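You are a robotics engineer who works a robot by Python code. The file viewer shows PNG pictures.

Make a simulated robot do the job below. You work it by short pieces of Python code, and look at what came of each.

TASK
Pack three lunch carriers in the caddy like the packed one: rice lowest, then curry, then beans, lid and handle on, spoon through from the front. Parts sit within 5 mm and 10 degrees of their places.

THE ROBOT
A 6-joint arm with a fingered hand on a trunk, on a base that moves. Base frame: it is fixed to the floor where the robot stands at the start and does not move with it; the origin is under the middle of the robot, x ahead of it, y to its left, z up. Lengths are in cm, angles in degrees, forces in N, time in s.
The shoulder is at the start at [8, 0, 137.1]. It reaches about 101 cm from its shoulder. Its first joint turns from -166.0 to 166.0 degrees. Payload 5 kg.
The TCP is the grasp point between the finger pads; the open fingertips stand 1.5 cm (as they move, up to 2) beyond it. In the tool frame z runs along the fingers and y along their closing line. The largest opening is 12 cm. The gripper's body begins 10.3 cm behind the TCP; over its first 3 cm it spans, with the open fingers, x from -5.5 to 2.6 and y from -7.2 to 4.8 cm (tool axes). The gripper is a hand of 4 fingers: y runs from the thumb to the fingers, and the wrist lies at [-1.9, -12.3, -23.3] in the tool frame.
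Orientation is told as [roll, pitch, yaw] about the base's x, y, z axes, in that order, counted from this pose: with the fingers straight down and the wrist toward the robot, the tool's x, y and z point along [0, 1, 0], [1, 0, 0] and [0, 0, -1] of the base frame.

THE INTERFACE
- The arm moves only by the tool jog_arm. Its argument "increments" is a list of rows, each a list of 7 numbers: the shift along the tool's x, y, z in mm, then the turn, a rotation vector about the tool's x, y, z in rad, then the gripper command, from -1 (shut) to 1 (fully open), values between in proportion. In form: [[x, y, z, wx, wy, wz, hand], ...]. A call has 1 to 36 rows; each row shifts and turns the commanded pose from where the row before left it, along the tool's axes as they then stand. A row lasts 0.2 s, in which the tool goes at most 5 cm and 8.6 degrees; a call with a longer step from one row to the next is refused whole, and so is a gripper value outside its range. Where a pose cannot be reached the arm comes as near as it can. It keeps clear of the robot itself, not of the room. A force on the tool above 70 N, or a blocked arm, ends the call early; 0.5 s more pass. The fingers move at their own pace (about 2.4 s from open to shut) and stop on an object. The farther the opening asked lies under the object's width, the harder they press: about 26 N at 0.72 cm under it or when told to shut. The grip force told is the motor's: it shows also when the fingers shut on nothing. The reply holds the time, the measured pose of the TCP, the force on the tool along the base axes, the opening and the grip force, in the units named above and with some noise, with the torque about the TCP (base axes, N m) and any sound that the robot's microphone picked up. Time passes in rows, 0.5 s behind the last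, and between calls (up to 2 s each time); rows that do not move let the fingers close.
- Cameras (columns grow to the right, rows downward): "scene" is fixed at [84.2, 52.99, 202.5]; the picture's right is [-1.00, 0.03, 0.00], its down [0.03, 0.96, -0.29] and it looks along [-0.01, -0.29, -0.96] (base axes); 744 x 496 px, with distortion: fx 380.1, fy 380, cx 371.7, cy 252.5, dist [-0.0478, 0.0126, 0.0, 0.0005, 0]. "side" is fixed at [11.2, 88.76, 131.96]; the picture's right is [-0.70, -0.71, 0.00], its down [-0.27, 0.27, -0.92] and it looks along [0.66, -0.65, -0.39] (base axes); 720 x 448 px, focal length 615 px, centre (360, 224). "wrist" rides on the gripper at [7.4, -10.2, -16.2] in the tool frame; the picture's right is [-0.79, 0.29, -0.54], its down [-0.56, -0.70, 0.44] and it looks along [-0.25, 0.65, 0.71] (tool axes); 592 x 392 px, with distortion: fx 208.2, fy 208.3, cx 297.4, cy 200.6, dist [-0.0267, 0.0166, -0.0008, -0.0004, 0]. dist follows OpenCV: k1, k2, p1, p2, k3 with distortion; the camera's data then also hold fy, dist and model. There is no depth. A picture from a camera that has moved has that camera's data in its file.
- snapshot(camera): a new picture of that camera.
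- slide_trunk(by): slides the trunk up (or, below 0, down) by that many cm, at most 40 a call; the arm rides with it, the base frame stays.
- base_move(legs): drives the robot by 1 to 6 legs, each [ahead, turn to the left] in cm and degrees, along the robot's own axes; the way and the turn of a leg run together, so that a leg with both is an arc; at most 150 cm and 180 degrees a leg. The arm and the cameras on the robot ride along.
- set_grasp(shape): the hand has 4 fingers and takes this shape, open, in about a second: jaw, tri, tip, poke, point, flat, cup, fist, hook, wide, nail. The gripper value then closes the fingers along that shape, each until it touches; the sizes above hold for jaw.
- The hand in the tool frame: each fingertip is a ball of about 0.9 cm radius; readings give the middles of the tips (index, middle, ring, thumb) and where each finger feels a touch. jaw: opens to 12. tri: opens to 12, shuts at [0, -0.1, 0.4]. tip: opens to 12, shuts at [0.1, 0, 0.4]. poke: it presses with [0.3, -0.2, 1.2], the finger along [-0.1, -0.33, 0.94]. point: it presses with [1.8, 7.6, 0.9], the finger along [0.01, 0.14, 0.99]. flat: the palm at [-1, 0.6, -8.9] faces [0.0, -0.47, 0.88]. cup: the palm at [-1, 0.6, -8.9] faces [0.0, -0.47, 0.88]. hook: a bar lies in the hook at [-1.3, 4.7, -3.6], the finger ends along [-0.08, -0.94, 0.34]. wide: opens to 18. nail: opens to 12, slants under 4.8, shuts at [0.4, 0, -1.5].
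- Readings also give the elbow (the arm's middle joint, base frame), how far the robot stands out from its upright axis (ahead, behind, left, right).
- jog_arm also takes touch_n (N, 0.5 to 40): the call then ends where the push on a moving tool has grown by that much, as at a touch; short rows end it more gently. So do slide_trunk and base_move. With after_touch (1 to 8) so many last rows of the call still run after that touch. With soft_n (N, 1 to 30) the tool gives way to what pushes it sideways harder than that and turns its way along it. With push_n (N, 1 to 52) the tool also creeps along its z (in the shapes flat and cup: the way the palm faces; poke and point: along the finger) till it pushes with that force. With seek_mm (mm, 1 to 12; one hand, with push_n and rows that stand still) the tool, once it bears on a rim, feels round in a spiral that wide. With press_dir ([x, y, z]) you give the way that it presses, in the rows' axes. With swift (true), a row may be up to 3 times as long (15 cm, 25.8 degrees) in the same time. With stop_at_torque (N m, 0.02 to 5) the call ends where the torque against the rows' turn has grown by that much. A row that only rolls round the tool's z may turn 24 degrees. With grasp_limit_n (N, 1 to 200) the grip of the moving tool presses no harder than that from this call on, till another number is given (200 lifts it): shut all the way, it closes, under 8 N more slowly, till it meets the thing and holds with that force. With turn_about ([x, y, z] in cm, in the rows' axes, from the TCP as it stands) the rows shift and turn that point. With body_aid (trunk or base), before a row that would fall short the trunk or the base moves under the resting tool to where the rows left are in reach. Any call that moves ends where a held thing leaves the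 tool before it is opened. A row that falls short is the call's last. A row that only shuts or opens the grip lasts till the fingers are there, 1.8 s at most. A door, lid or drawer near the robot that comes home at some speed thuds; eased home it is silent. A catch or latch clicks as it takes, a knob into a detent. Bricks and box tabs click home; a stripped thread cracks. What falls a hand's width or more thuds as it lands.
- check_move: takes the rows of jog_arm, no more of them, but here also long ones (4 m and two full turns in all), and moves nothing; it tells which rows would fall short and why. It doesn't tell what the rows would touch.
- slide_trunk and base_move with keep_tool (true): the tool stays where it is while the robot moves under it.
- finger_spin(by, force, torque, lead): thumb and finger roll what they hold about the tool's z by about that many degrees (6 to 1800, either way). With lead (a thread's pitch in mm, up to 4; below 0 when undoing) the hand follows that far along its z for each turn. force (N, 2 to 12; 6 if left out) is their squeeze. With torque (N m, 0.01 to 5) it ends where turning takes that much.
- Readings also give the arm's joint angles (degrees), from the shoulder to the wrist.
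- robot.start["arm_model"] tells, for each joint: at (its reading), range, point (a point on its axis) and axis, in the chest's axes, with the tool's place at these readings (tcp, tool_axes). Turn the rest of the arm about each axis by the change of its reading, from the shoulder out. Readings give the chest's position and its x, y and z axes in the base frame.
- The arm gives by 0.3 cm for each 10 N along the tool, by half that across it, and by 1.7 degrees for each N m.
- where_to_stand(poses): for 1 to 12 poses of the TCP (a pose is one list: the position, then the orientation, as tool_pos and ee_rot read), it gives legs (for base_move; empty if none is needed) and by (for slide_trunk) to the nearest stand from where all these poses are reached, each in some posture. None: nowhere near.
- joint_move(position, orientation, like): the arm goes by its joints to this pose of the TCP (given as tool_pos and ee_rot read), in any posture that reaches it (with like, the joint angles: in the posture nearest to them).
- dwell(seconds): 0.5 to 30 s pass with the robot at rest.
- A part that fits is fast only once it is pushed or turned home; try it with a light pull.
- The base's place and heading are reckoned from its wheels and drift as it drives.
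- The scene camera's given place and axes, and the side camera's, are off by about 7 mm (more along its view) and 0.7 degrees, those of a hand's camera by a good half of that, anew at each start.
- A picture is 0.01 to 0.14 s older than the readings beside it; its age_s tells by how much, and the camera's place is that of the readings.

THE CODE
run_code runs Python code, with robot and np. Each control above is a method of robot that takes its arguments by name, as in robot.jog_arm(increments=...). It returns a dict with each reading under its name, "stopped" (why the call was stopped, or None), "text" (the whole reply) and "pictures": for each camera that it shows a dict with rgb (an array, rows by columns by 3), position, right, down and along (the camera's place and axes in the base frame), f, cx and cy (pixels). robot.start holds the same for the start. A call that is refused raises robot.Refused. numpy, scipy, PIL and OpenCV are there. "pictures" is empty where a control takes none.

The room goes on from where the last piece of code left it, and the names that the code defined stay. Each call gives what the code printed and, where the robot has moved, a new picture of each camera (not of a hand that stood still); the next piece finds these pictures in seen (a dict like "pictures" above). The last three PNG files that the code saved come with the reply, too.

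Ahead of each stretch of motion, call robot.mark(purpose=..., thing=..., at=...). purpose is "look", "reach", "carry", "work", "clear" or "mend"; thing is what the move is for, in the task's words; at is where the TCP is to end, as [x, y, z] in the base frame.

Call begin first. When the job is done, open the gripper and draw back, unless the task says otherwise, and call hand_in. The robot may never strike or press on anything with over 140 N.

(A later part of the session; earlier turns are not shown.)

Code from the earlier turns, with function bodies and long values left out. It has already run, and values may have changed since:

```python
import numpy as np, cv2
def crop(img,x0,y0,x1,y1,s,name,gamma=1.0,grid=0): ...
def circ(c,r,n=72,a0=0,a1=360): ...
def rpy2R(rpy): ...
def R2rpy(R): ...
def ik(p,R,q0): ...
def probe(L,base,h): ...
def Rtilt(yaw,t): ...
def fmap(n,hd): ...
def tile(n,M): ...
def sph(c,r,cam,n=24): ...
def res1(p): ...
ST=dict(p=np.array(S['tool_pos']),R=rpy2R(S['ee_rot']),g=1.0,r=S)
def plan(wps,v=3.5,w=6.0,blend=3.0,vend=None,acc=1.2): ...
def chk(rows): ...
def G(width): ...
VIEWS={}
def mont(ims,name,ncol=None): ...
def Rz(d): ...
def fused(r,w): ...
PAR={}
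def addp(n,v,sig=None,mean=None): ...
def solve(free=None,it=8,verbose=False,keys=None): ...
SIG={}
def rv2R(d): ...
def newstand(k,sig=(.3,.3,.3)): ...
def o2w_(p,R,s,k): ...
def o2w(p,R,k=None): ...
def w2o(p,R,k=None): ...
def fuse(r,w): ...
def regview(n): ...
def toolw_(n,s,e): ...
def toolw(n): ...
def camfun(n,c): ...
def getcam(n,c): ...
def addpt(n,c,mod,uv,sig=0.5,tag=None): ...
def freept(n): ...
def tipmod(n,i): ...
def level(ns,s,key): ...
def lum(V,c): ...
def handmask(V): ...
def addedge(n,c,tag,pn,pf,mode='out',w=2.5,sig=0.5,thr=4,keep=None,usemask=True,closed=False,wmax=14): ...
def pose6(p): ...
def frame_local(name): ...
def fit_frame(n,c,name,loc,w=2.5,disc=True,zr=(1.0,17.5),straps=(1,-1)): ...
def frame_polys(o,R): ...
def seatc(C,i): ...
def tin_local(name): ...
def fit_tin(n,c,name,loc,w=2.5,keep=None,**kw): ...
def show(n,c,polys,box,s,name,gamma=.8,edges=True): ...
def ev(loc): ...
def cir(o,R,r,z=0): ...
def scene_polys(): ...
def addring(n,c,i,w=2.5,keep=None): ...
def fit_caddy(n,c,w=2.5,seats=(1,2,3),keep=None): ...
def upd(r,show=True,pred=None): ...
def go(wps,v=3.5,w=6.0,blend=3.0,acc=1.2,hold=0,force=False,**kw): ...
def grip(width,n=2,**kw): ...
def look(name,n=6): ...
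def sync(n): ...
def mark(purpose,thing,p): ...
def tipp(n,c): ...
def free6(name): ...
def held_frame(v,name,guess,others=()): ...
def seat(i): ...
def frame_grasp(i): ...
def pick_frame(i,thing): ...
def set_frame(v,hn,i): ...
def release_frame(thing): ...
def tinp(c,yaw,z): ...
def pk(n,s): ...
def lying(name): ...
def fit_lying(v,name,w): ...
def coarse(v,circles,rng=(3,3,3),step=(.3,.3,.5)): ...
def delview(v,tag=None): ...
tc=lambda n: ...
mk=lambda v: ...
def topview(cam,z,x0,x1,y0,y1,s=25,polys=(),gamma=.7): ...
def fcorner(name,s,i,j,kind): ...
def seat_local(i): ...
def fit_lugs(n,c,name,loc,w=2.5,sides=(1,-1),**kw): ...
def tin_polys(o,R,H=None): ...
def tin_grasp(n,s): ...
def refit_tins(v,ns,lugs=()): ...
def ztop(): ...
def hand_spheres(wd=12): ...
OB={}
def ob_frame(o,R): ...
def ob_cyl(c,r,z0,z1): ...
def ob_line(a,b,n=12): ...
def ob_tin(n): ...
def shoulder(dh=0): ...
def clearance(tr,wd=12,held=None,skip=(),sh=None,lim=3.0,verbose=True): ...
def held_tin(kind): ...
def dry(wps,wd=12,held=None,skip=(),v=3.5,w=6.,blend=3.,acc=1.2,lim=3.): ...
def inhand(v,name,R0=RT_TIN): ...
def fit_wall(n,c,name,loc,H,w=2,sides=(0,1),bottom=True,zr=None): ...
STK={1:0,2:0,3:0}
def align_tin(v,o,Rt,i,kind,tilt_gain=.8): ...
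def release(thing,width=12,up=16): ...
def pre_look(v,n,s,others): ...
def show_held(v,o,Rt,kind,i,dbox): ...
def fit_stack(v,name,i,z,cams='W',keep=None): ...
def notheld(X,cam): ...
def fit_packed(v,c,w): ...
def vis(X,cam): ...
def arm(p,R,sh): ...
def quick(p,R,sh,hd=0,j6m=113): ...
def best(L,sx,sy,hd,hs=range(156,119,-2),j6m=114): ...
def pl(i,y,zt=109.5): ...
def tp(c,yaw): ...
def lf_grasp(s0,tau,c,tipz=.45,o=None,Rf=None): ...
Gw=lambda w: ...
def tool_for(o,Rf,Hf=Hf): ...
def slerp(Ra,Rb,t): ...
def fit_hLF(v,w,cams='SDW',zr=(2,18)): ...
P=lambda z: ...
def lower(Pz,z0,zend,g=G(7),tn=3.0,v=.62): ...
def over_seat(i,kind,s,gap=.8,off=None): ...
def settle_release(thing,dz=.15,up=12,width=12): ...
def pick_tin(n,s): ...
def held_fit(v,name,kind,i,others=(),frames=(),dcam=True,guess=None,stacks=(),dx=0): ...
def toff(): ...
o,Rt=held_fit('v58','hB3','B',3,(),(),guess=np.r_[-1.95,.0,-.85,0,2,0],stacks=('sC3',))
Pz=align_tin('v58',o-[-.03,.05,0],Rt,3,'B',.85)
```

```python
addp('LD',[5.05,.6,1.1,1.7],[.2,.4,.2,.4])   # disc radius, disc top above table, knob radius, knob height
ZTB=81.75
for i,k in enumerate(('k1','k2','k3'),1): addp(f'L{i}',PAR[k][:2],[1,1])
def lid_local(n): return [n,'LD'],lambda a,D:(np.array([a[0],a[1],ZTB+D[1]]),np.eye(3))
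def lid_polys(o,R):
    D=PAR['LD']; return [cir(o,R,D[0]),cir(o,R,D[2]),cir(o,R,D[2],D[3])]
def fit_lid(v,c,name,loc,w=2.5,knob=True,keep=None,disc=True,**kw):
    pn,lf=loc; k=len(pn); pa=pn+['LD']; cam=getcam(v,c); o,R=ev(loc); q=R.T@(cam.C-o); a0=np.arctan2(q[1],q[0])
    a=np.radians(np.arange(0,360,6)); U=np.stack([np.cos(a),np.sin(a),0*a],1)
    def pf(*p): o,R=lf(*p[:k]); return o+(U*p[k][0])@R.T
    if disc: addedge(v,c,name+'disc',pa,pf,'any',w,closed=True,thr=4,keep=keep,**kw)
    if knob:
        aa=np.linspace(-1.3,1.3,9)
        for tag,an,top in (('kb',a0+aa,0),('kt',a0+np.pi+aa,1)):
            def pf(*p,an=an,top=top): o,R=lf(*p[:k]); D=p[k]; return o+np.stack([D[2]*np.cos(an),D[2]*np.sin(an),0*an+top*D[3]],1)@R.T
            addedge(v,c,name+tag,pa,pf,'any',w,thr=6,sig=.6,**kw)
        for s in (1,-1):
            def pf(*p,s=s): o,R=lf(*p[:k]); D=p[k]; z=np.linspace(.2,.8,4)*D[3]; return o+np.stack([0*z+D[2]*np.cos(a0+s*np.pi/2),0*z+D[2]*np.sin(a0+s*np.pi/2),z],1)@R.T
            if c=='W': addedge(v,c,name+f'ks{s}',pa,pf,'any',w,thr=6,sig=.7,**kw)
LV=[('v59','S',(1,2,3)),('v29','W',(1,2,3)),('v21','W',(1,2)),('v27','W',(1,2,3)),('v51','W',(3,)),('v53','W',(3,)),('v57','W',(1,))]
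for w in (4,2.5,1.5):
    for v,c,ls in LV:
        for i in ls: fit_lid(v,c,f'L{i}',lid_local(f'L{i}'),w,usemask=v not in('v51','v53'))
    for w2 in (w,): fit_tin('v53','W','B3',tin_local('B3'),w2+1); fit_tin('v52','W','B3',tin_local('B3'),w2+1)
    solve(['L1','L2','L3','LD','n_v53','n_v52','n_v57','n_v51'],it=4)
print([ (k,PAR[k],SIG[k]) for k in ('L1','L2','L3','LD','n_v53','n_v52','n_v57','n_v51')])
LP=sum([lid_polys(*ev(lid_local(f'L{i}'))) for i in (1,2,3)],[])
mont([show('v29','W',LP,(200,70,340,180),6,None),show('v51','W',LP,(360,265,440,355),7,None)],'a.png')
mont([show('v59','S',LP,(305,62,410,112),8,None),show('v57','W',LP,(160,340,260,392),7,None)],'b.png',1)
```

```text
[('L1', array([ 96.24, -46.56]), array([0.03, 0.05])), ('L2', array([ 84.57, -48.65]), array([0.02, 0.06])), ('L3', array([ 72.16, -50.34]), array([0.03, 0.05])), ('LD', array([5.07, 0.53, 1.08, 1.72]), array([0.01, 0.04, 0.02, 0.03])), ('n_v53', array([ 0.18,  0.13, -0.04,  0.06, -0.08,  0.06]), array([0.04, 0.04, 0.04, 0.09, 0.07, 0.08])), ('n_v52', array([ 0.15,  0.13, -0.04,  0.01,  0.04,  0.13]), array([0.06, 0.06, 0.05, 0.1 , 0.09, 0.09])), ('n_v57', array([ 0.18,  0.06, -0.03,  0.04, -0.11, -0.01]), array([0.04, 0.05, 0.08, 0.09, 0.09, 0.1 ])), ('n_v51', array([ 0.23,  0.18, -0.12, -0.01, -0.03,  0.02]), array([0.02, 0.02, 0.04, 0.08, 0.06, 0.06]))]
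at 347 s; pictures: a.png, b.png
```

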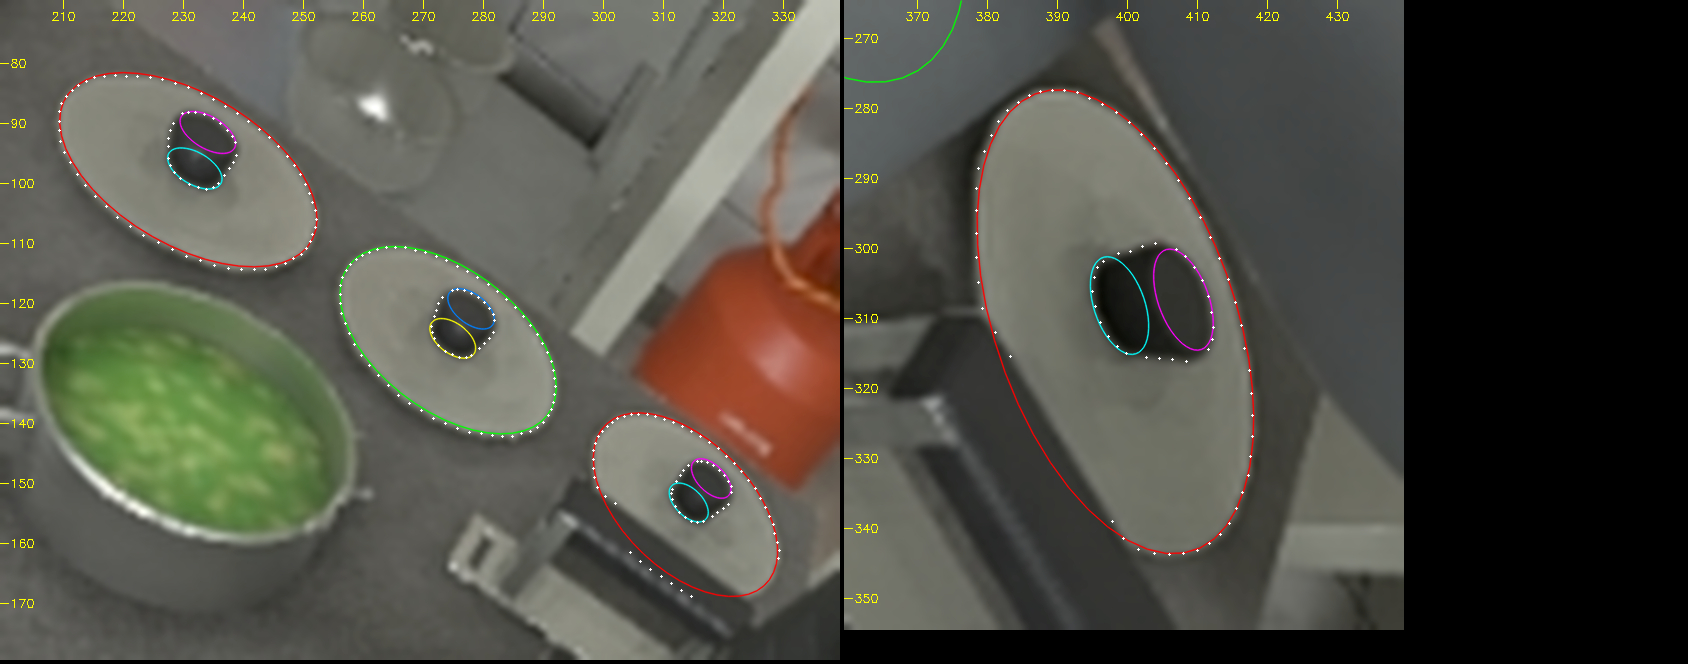

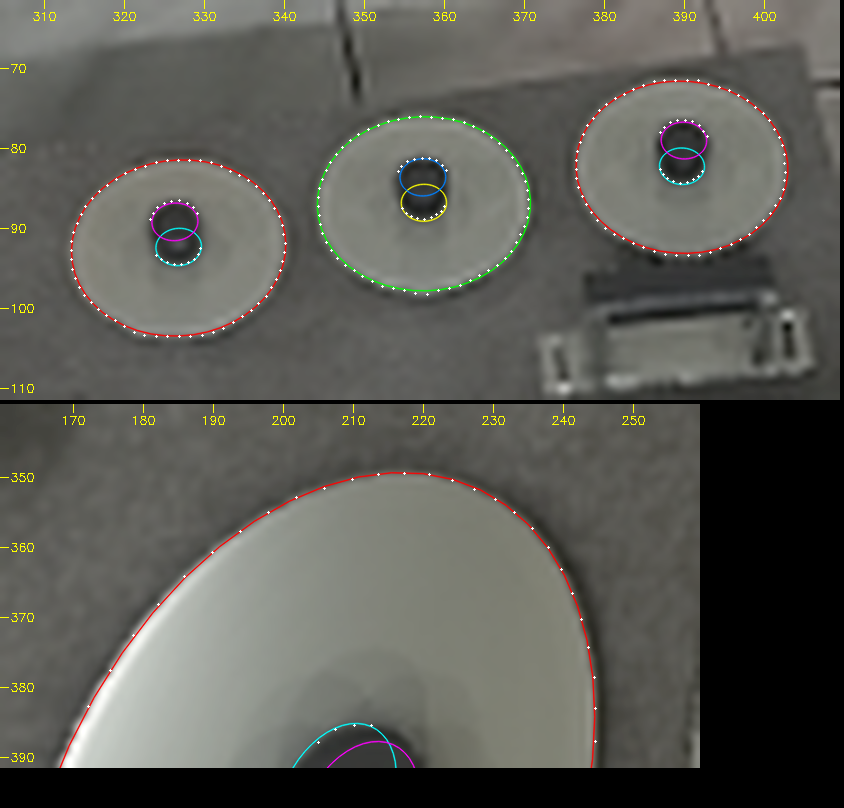

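```python
sh,hd=shoulder(); print(sh,hd)
def feas(c,zs,h,yaws=range(-100,121,10),s=None):
    s=sh if s is None else s; out=[]
    for y in yaws:
        o=[quick([c[0],c[1],z],rpy2R([0,0,y]),[s[0],s[1],h-.2],hd) for z in zs]
        if all(o) and max(a[2] for a in o)<73.2: out.append(f'{y}:{max(a[0] for a in o):.0f}')
    return ' '.join(out)
for h in (156,152,148):
    print('h',h)
    for i in (1,2,3): print('  seat',i,feas(PAR[f'G{i}'],(99.5,104,108.5),h))
    for i in (1,2,3): print('  lid',i,feas(PAR[f'L{i}'],(83.7,90),h))
    for n,c in (('H1',(70.6,-31.8)),('H2',(73.2,-39.8)),('H3',(103.2,-32.8))): print('  ',n,feas(c,(86.4,92),h))
```

```text
[ 34.83 -23.03 155.37] 72.76954398475183
h 156
  seat 1 -40:109 -30:103 10:89 20:89 30:92 40:96 50:100 60:105 70:110
  seat 2 -30:112 -20:106 -10:101 0:96 10:93 20:90 30:89 40:90 50:92 60:95 70:99 80:104 90:108 100:113
  seat 3 -20:110 -10:105 0:100 10:96 20:92 30:89 40:88 50:88 60:89 70:92 80:95 90:98 100:102 110:107 120:111
  lid 1 -50:55 -40:51 -30:49 -20:48 -10:49
  lid 2 -100:85 -90:79 -80:74 -70:69 -60:63 -50:59 -40:56 -30:55 -20:56 -10:58 40:79
  lid 3 -100:85 -90:79 -80:73 -70:67 -60:62 -50:58 -40:57 -30:58 -20:60 -10:65 0:70 10:75
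   H1 -100:105 -90:99 -80:93 -70:86 -60:79 -50:72 -40:65 -30:61 -20:58 -10:59 0:62 10:67 20:73 30:80 40:86 50:92 60:97 70:103 80:107 90:112
   H2 -100:98 -90:91 -80:85 -70:78 -60:72 -50:66 -40:62 -30:60 -20:60 -10:63 0:67 10:73 20:78 30:84 40:90 50:95 60:100
   H3 -20:49 -10:48
h 152
  seat 1 -30:110 -20:105 -10:101 0:98 10:97 20:98 30:100 40:103 50:107 60:111
  seat 2 -20:112 -10:108 0:103 10:100 20:98 30:97 40:98 50:99 60:102 70:106 80:110
  seat 3 -10:110 0:106 10:102 20:99 30:96 40:95 50:95 60:96 70:98 80:101 90:104 100:108 110:111
  lid 1 -70:70 -60:65 -50:61 -40:58 -30:56 -20:55 -10:56 0:58 10:61
  lid 2 -100:90 -90:85 -80:80 -70:74 -60:70 -50:66 -40:63 -30:62 -20:62 -10:64 0:68 50:89
  lid 3 -100:91 -90:85 -80:79 -70:73 -60:68 -50:65 -40:64 -30:64 -20:67 -10:71 0:76 10:81
   H1 -100:110 -90:105 -80:98 -70:91 -60:85 -50:78 -40:72 -30:67 -20:65 -10:66 0:69 10:74 20:79 30:85 40:91 50:97 60:103 70:108 80:113
   H2 -100:103 -90:97 -80:90 -70:84 -60:78 -50:73 -40:69 -30:67 -20:67 -10:69 0:73 10:79 20:84 30:90 40:95 50:100 60:105 70:110
   H3 -50:66 -40:62 -30:59 -20:57 -10:55 0:56 10:57 20:59
h 148
  seat 1 -20:113 -10:109 0:107 10:106 20:107 30:108 40:111
  seat 2 0:111 10:108 20:106 30:105 40:106 50:107 60:109 70:112
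  seat 3 0:111 10:108 20:105 30:103 40:102 50:102 60:103 70:104 80:107 90:109 100:113
  lid 1 -90:84 -80:80 -70:76 -60:72 -50:68 -40:65 -30:63 -20:62 -10:63 0:65 10:67 20:71 30:74
  lid 2 -100:96 -90:90 -80:85 -70:80 -60:76 -50:72 -40:69 -30:68 -20:69 -10:71 0:74 50:95 60:99 70:102
  lid 3 -100:96 -90:90 -80:84 -70:79 -60:75 -50:72 -40:70 -30:71 -20:73 -10:77 0:82 10:87
   H1 -90:110 -80:104 -70:97 -60:90 -50:84 -40:78 -30:74 -20:72 -10:73 0:76 10:80 20:85 30:91 40:97 50:103 60:108
   H2 -100:108 -90:102 -80:96 -70:90 -60:84 -50:79 -40:75 -30:74 -20:74 -10:76 0:80 10:85 20:90 30:95 40:100 50:106 60:110
   H3 -70:80 -60:76 -50:72 -40:68 -30:65 -20:63 -10:62 0:62 10:64 20:66 30:69
at 347 s; pictures: none, as the robot has not moved
```

```python
p0,R0=ST['p'].copy(),ST['R'].copy()
ZK=ZTB+PAR['LD'][1]+1.1      # height of the fingertip middles on the knob
def lid_grasp(n,yaw,off=(0,-.1,.4)):
    R=rpy2R([0,0,yaw]); return np.r_[PAR[n],ZK]-R@np.array(off),R
pg,Rg=lid_grasp('L1',-5)
W=[(p0+[0,0,4],R0,ST['g']),(p0+[0,0,10],R0,1),([78,-2,108],60,1),([88,-24,107.5],25,1),(pg+[-1,2,14],Rg,1),(pg+[0,0,11],Rg,1)]
tr=dry(W,12,v=4.2,w=8,blend=3)
mark('reach','lid',pg)
r=go(W,v=4.2,w=8,blend=3)
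r=robot.set_grasp(shape='tri'); ST['g']=1; upd(r,pred=(ST['p'],ST['R'])); print(r['fingertips'])
look('v60')
for n in ('sB3',):
    for w in (2.5,1.3):
        for c in 'SD': fit_tin('v60',c,n,([n],lambda a:(a,np.eye(3))),w)
        solve([n],it=3)
    print(n,PAR[n])
LP=sum([lid_polys(*ev(lid_local(f'L{i}'))) for i in (1,2,3)],[])
show('v60','W',LP+tipp('v60','W'),(180,130,440,392),4,'a.png',gamma=.7)
show('v60','D',[circ(PAR[n],5.08,49,0,367.5) for n in ('sB2','sB3','sB1')],(380,70,570,300),5,'b.png',gamma=.7);
```

```text
rows 24 j6 max 98 (row 4) reach max 66.3 al min 12 | {('tip', 'S3'): (1.1, 0), ('fing', 'S3'): (1.2, 0), ('thumb', 'S3'): (0.9, 0), ('tip', 'S2'): (1.0, 0), ('thumb', 'S2'): (1.7, 0)}
   every row is in reach
t 354.1 stop None p [ 96.43 -46.59  94.69] rpy [-0.04  0.11 -4.91] F [-1.0, 0.2, 0.5] M [0.0, 0.0, -0.03] w 11.42 gf 0.1 q [99.2, 25.2, 0.0, 67.6, 14.9, -58.8, -25.5] h 155.37
t 355.0 stop None p [ 96.49 -46.56  94.66] rpy [-0.07  0.13 -4.86] F [0.0, -1.5, 0.0] M [-0.01, -0.02, -0.02] w 11.42 gf 0.0 q [99.1, 25.1, 0.0, 67.7, 14.9, -58.8, -25.4] h 155.37
[[1.11, 6.59, 0.46], [-1.16, 6.92, 0.43], [-3.35, -0.95, -6.03], [0.0, -7.0, 0.17]]
sB3 [68.71 13.31 98.43]
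at 355 s; pictures: scene, wrist, side, a.png, b.png
```

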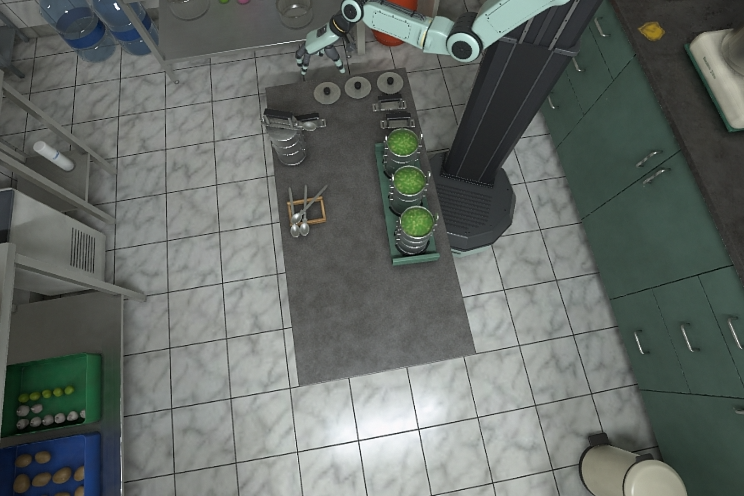

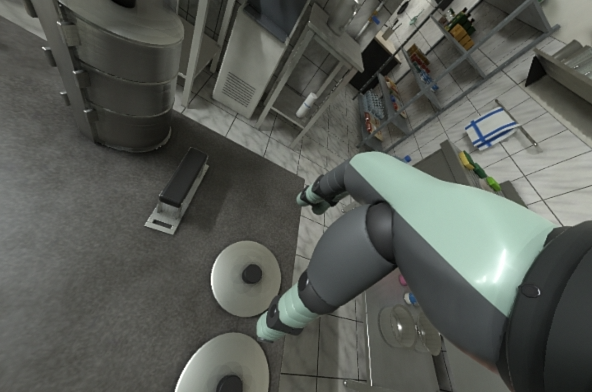

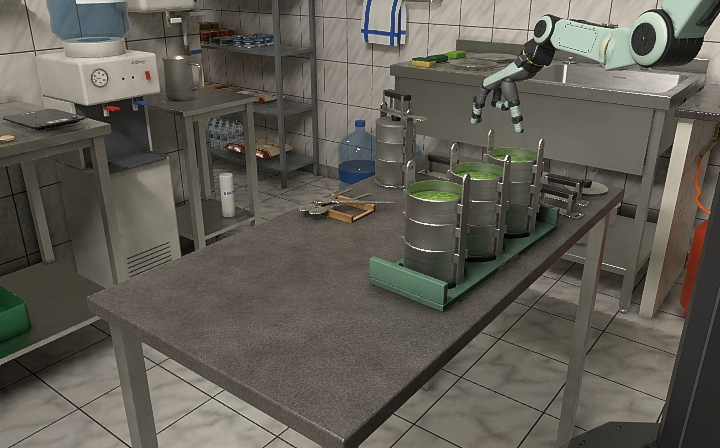

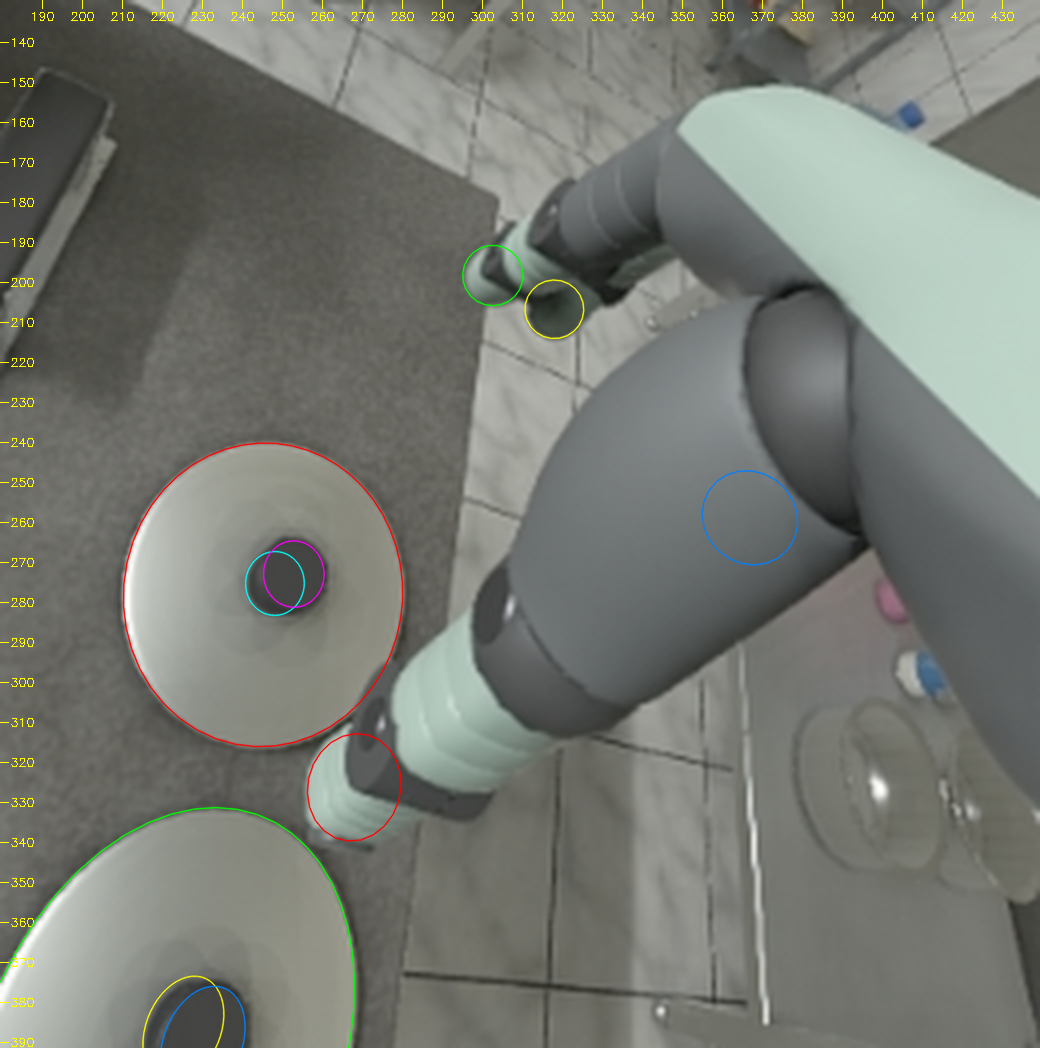

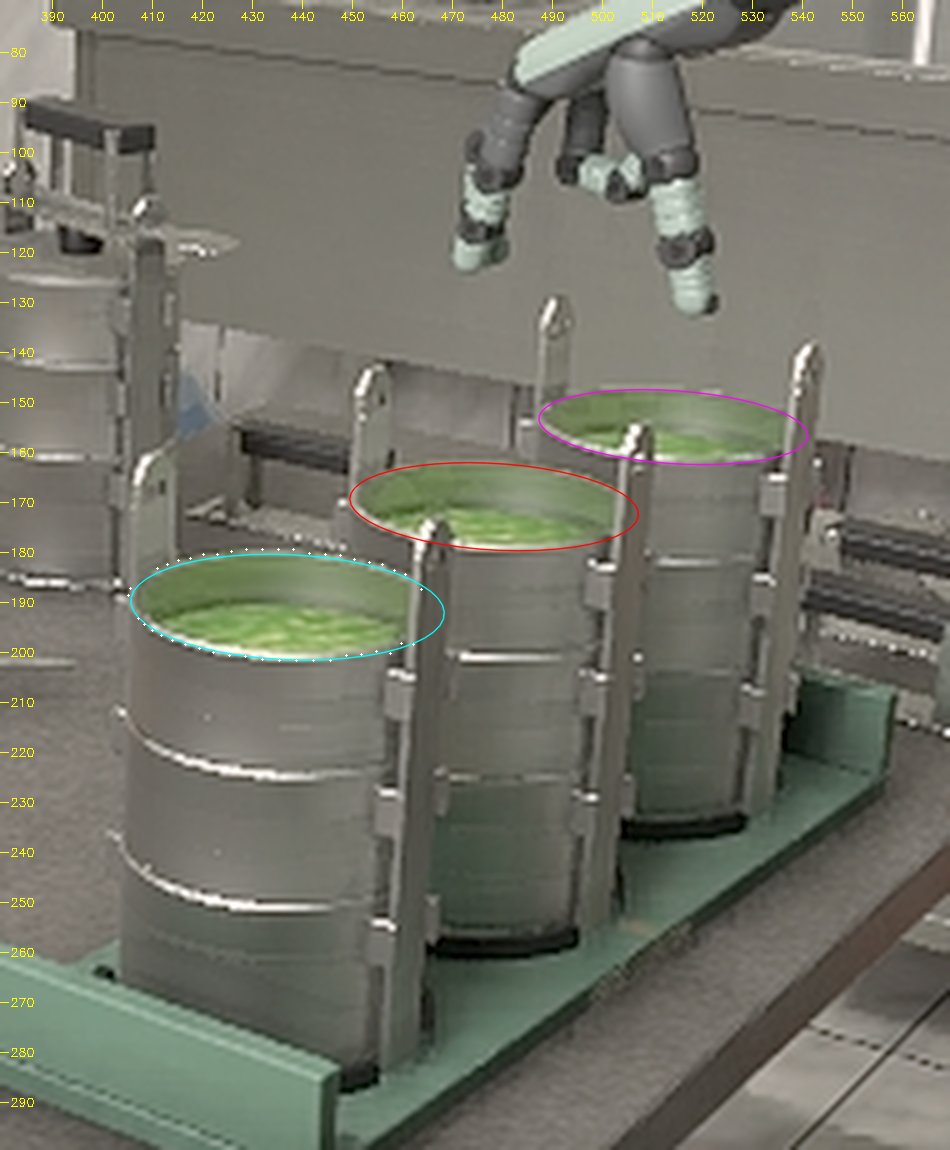

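```python
def relid(v,ls,extra=()):
    for w in (3.5,1.5):
        for i in ls: fit_lid(v,'W',f'L{i}',lid_local(f'L{i}'),w)
        solve(['n_'+v]+[f'L{i}' for i in ls]+list(extra),it=3)
    sync(v); print('n',PAR['n_'+v],[PAR[f'L{i}'] for i in ls],'at',ST['p'])
relid('v60',(1,2))
pp=ST['p'].copy(); r=robot.slide_trunk(by=-3.5); upd(r,pred=(pp+[0,0,-3.5],ST['R']))
pg,Rg=lid_grasp('L1',-5,(0,.15,.45)); 
r=go([(pg+[0,0,3],Rg,G(4.6))],v=1.0,acc=.5,hold=2); print(r['fingertips'])
look('v61'); VIEWS['v61']['mask']=np.zeros((392,592),np.uint8)
LP=sum([lid_polys(*ev(lid_local(f'L{i}'))) for i in (1,2,3)],[])
show('v61','W',LP+tipp('v61','W'),(200,130,460,392),4,'a.png',gamma=.7)
show('v61','D',LP+tipp('v61','D'),(450,90,570,200),8,'b.png',gamma=.7);
```

```text
n [ 0.03  0.01 -0.08  0.01 -0.03 -0.01] [array([ 96.24, -46.56]), array([ 84.55, -48.66])] at [ 96.58 -46.53  94.54]
t 356.0 stop None p [ 96.54 -46.57  91.08] rpy [-0.1   0.16 -4.84] F [0.2, -0.1, -0.5] M [-0.01, 0.01, 0.0] w 11.42 gf 0.0 q [99.2, 25.2, 0.0, 67.2, 15.0, -58.4, -25.6] h 152.05
t 358.3 stop None p [ 96.01 -46.52  86.88] rpy [-0.07  0.1  -4.91] F [-0.4, -1.2, -0.2] M [-0.01, 0.0, 0.02] w 4.33 gf 0.1 q [99.3, 25.4, 0.0, 59.8, 16.4, -51.5, -28.2] h 152.05
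    mean force: [-0.25, 0.07, -0.29]
[[1.17, 3.01, 0.48], [-1.1, 2.9, 0.38], [-3.28, -0.77, -6.59], [0.0, -2.9, 0.32]]
at 358 s; pictures: scene, wrist, side, a.png, b.png
```

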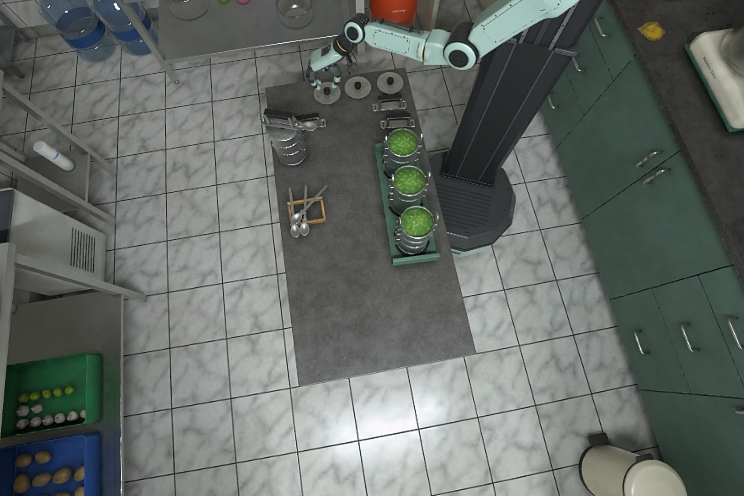

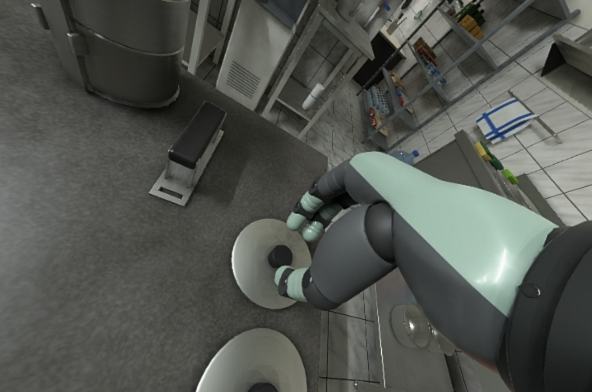

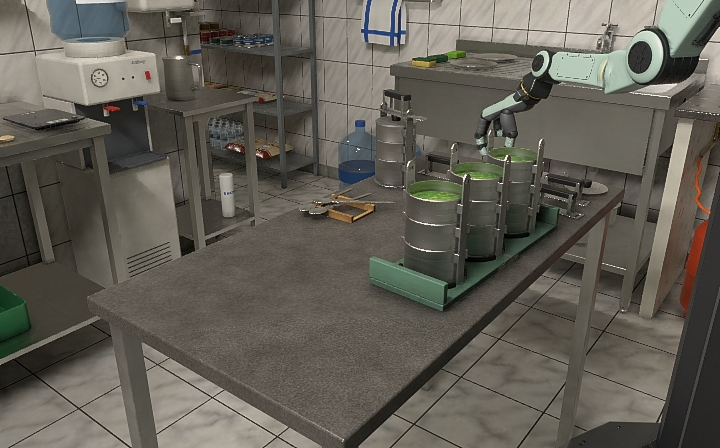

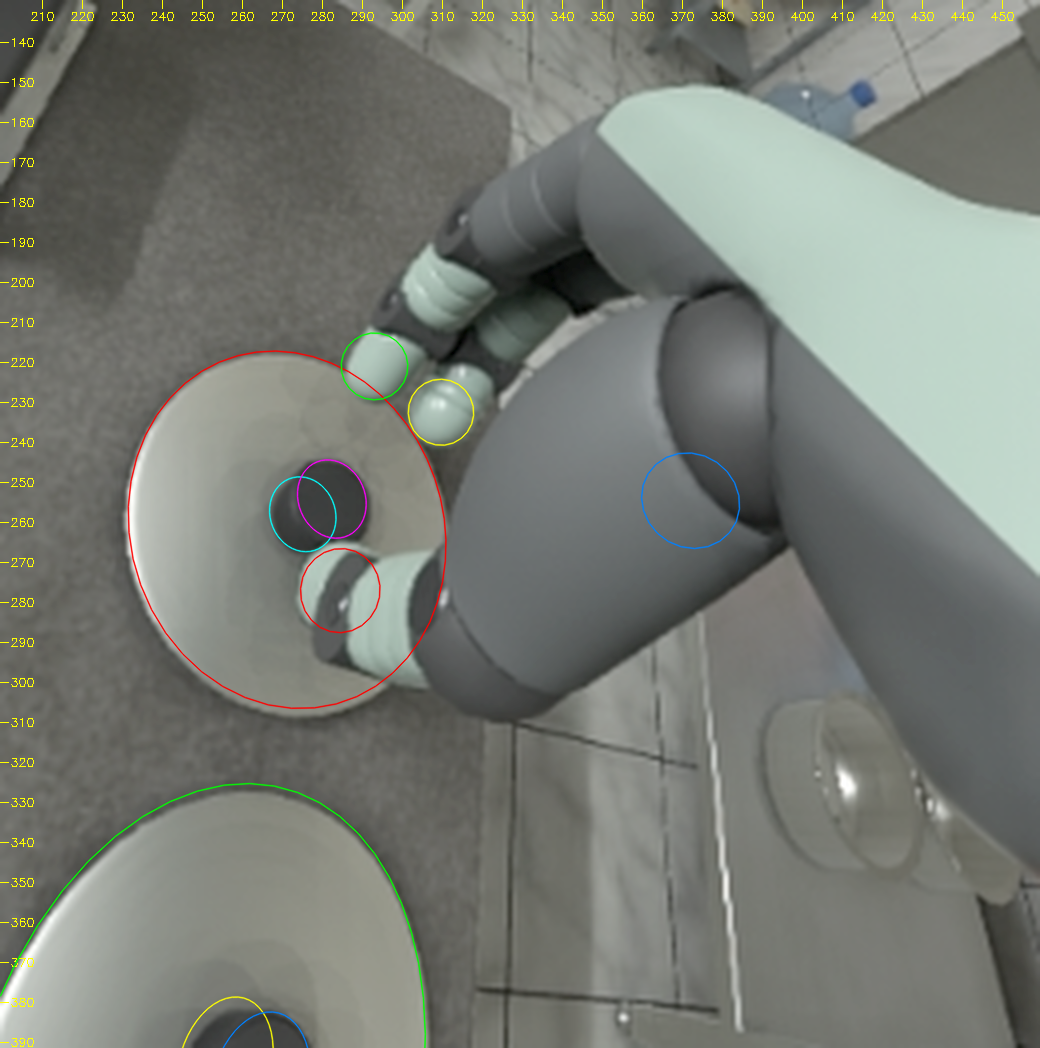

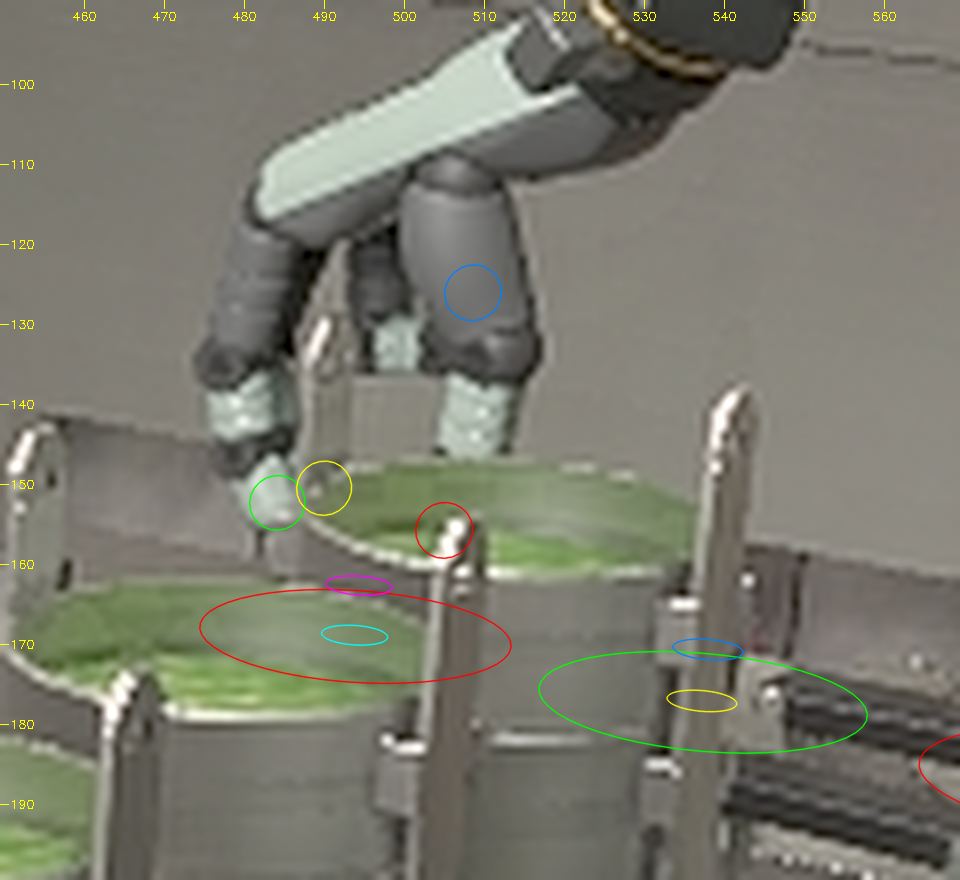

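```python
def trimask(v,closed=False):
    m=np.zeros((392,592),np.uint8)
    P=[(283,210),(300,186),(348,148),(592,148),(592,392),(440,392),(402,282),(335,314),(305,306),(275,299),(271,263),(298,259),(298,242),(283,233)]
    if closed: P=[(277,222),(296,190),(348,148),(592,148),(592,392),(440,392),(402,282),(335,306),(305,296),(278,283),(274,250),(277,240)]
    cv2.fillPoly(m,[np.array(P,np.int32)],1); VIEWS[v]['mask']=m
trimask('v61'); relid('v61',(1,2))
pg,Rg=lid_grasp('L1',-5,(0,.15,.45))
r=go([(pg+[0,0,2],Rg,G(4.6)),(pg,Rg,G(4.6))],v=.6,blend=.4,touch_n=2)
print(r['fingertips'])
if r['stopped'] is None: r=grip(0.5,3,grasp_limit_n=14)
look('v62')
show('v62','W',LP+tipp('v62','W'),(220,170,380,330),7,'a.png',gamma=.7);
```

```text
n [ 0.17  0.02 -0.13  0.02 -0.04  0.  ] [array([ 96.24, -46.56]), array([ 84.54, -48.66])] at [ 96.11 -46.47  86.81]
t 360.3 stop stopped in row 6: the force on the tool changed by as much as was asked; the commanded pose now lies on the row's line, as far along as the tool got p [ 96.   -46.5   84.16] rpy [ 0.03 -0.24 -5.26] F [-0.1, 0.4, 0.2] M [0.02, 0.01, 0.01] w 4.68 gf 0.1 q [99.3, 26.4, 0.0, 53.2, 17.9, -45.7, -29.9] h 152.05
    touch: [-, -, -, [0.46, -3.71, 1.45]] | stopped in row 6: the force on the tool changed by as much as was asked; the commanded pose now lies on the row's line, as far along as the tool got
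[[1.1, 3.22, 0.5], [-1.12, 3.24, 0.44], [-3.28, -0.77, -6.59], [-0.06, -3.35, 0.29]]
at 360 s; pictures: scene, wrist, side, a.png
```

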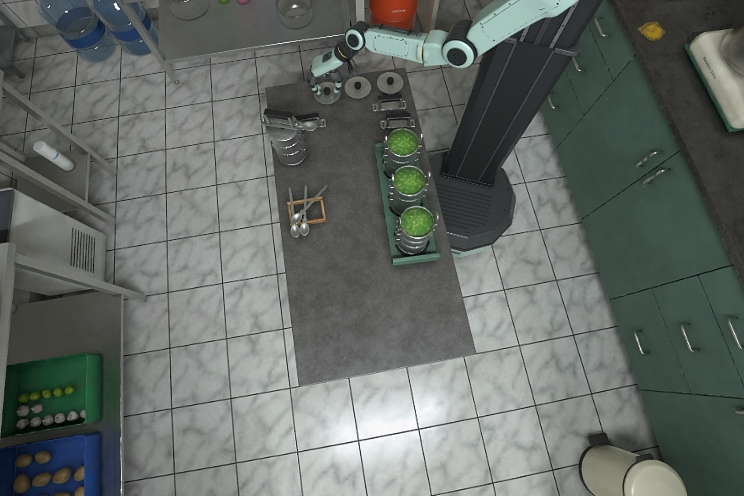

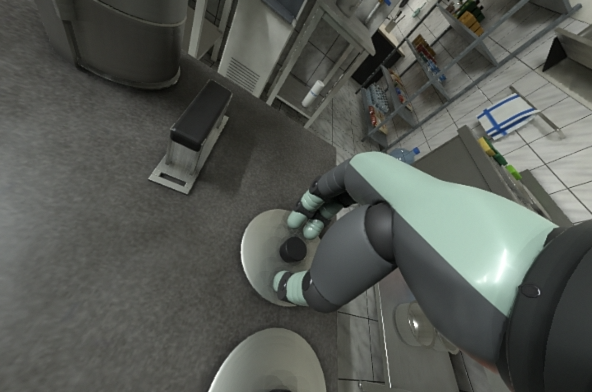

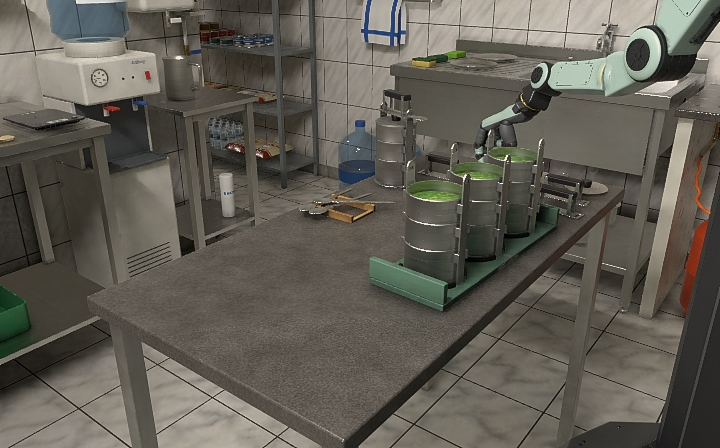

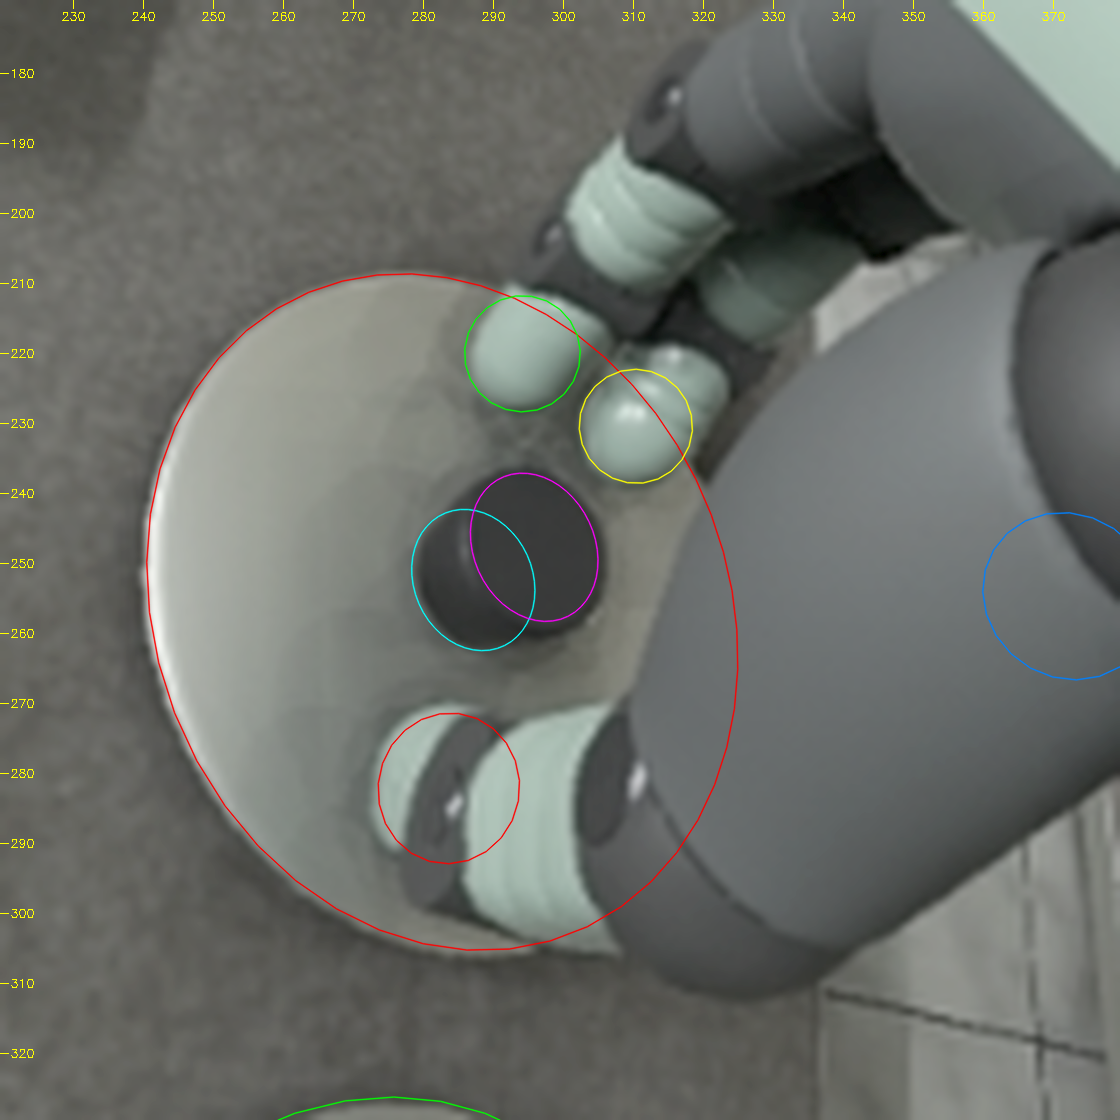

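```python
R=ST['R']; d=R.T@[0.5,0,1.0]; g=G(.5)
r=robot.jog_arm(increments=[[*map(float,d),0,0,0,ST['g']]]+[[0,0,0,0,0,0,g]]*4,grasp_limit_n=14); ST['g']=g; upd(r); print(r['fingertips'])
look('v63')
show('v63','W',LP+tipp('v63','W'),(220,170,380,330),7,'a.png',gamma=.7);
```

```text
t 362.6 stop None p [ 96.02 -46.59  84.3 ] rpy [ 0.02 -0.29 -5.29] F [-0.8, -0.5, 0.4] M [0.02, 0.02, -0.02] w 1.82 gf 10.0 q [99.4, 26.4, 0.0, 53.4, 17.8, -45.9, -29.9] h 152.05
    mean force: [-0.19, 0.01, -0.18] | touch: [[0.8, 1.21, 0.38], [-0.76, 1.01, 0.27], -, [0.04, -1.18, 0.22]]
[[1.06, 1.74, 0.52], [-1.25, 1.64, 0.35], [-3.28, -0.73, -7.49], [-0.08, -1.93, 0.23]]
at 363 s; pictures: scene, wrist, side, a.png
```

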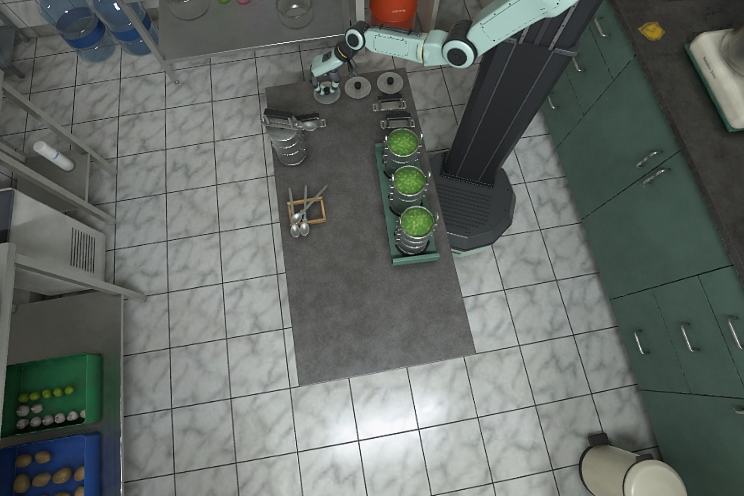

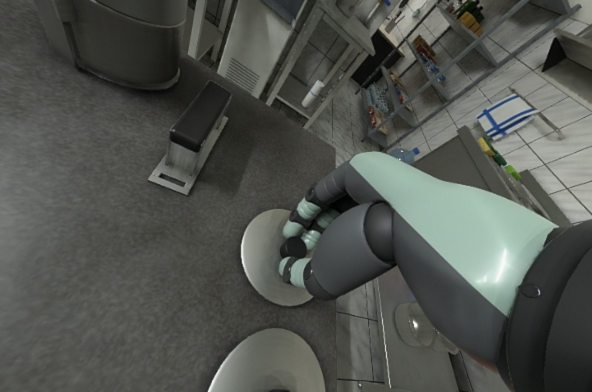

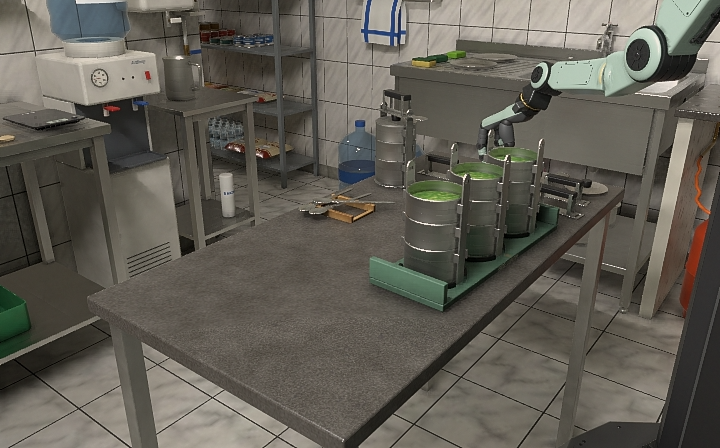

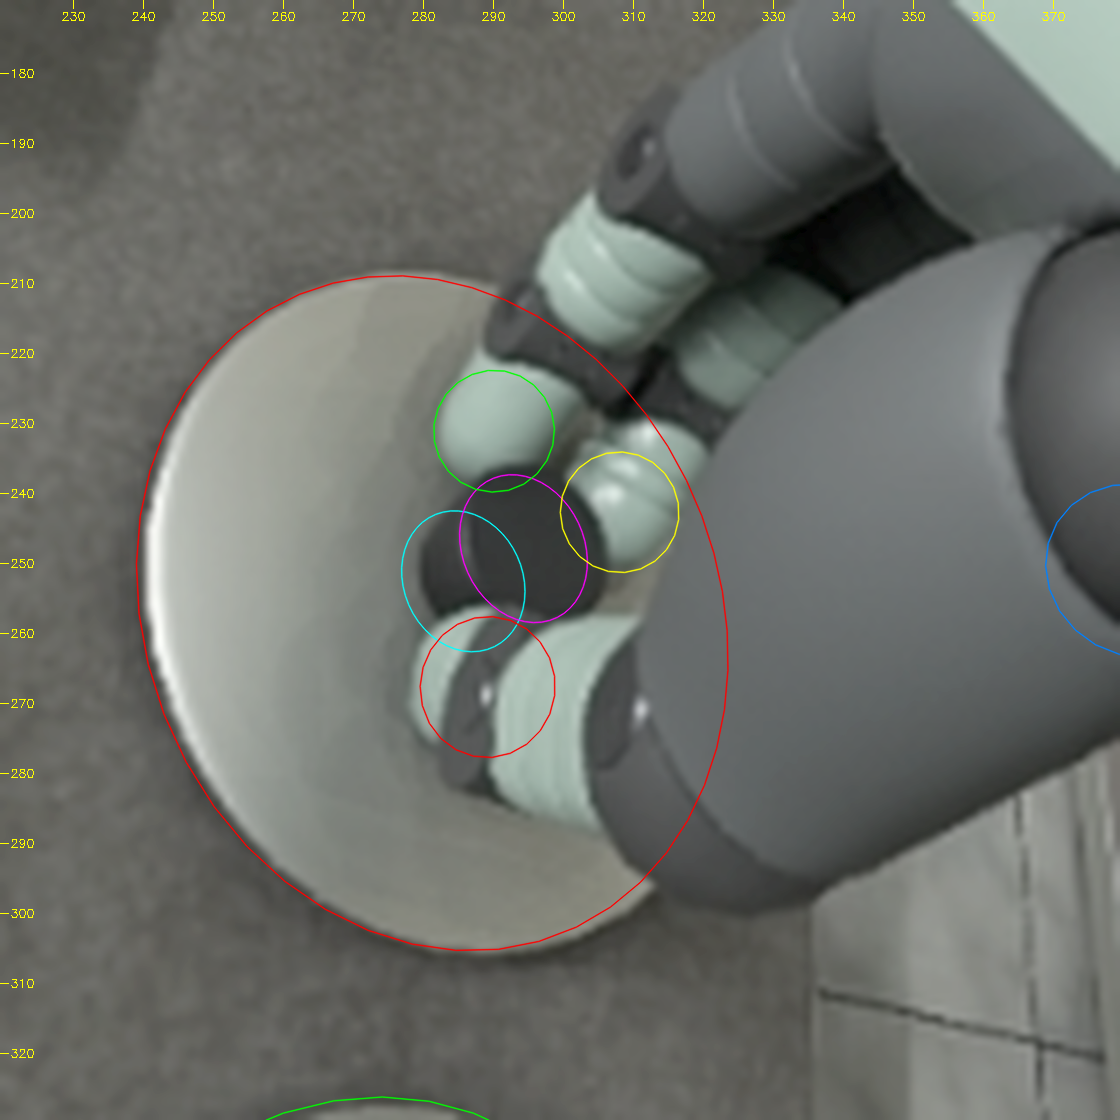

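```python
jaw_spheres=hand_spheres
def hand_spheres(wd=12):
    t=wd/2+.9; d=(6.9-t)
    Sx=[('tip',(1.1,t,.5),.9),('tip',(-1.15,t,.5),.9),('tip',(0,-t,.45),1.),
    ('fing',(1.2,t-.5+.28*d,-1.4),1.),('fing',(1.3,5.3-.27*d,-4),1.1),('fing',(1.4,4.6-.15*d,-6.6),1.1),('fing',(-1.15,t+.7+.12*d,-1.3),1.),('fing',(-1.2,7.6-.58*d,-4.4),1.1),('fing',(-1.3,5.8-.25*d,-7.5),1.1),
    ('ring',(-3.6,3.2,-5.3),1.1),('ring',(-3.4,1,-5.3),1.),('ring',(-3.3,-.8,-6),1.),('ring',(-4,3.6,-7.8),1.1),
    ('thumb',(.25,-t+.6-.15*d,-1.9),1.15),('thumb',(.5,-5.2+.35*d,-5.8),1.35),('thumb',(.7,-4.2+.2*d,-8.5),1.7),('thumb',(.8,-3.2,-11.2),1.8)]
    for x in (1.3,-1.5,-4.3):
        for y,z,r in ((3.4,-9.8,1.4),(.8,-11.3,1.5),(-1.8,-12.8,1.6)): Sx.append(('palm',(x,y,z),r))
    Sx+=[('palm',(-1.7,-4.5,-14),3.4),('flange',(-1.94,-7.3,-16.6),4.1),('flange',(-1.94,-9.5,-19.6),4.0),('cam',(7.85,-11,-17.6),2.2),('cam',(4.5,-9.5,-17.8),.8)]
    return Sx
LOFF=np.array([.05,.05,1.7]); HL=np.vstack([circ(LOFF,5.1,24),circ(LOFF+[0,0,.55],4.7,24)])
OB['lids']=np.vstack([ob_cyl(PAR[f'L{i}'],5.1,82,82.5) for i in (2,3)]+[ob_cyl(PAR[f'L{i}'],1.2,82.5,84.2) for i in (2,3)])
def over_lid(i,yaw,z=ztop()+1.5):
    R=rpy2R([0,0,yaw]); return np.r_[PAR[f'sB{i}'][:2],z]-R@LOFF,R
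ps,Rs=over_lid(3,62); p0=ST['p'].copy(); print(ps)
W=[(p0+[0,0,4],None,None),([89,-36,99],5,None),([85,-15,106],30,None),([77,6,107.7],55,None),(ps+[0,0,1.5],Rs,None),(ps,Rs,None)]
tr=dry(W,2,HL,v=3.8,w=7,acc=.8,blend=3)
clearance([(np.r_[ps[:2],100.1],Rs)],4,None,lim=3);
```

```text
[ 68.73  13.24 105.86]
rows 26 j6 max 95 (row 18) reach max 70.0 al min 13 | {('held', 'lids'): (1.7, 0), ('tip', 'table'): (1.4, 0), ('held', 'table'): (0.6, 0), ('held', 'G2'): (2.4, 16), ('held', 'G3'): (1.2, 25)}
   every row is in reach
rows 1 j6 max 82 (row 0) reach max 48.1 al min 9 | {('tip', 'G3'): (2.1, 0), ('fing', 'G3'): (2.0, 0), ('ring', 'G3'): (1.8, 0), ('thumb', 'G3'): (2.8, 0), ('tip', 'S3'): (0.2, 0), ('fing', 'S3'): (2.0, 0), ('thumb', 'S3'): (2.4, 0)}
at 363 s; pictures: scene, wrist, side
```

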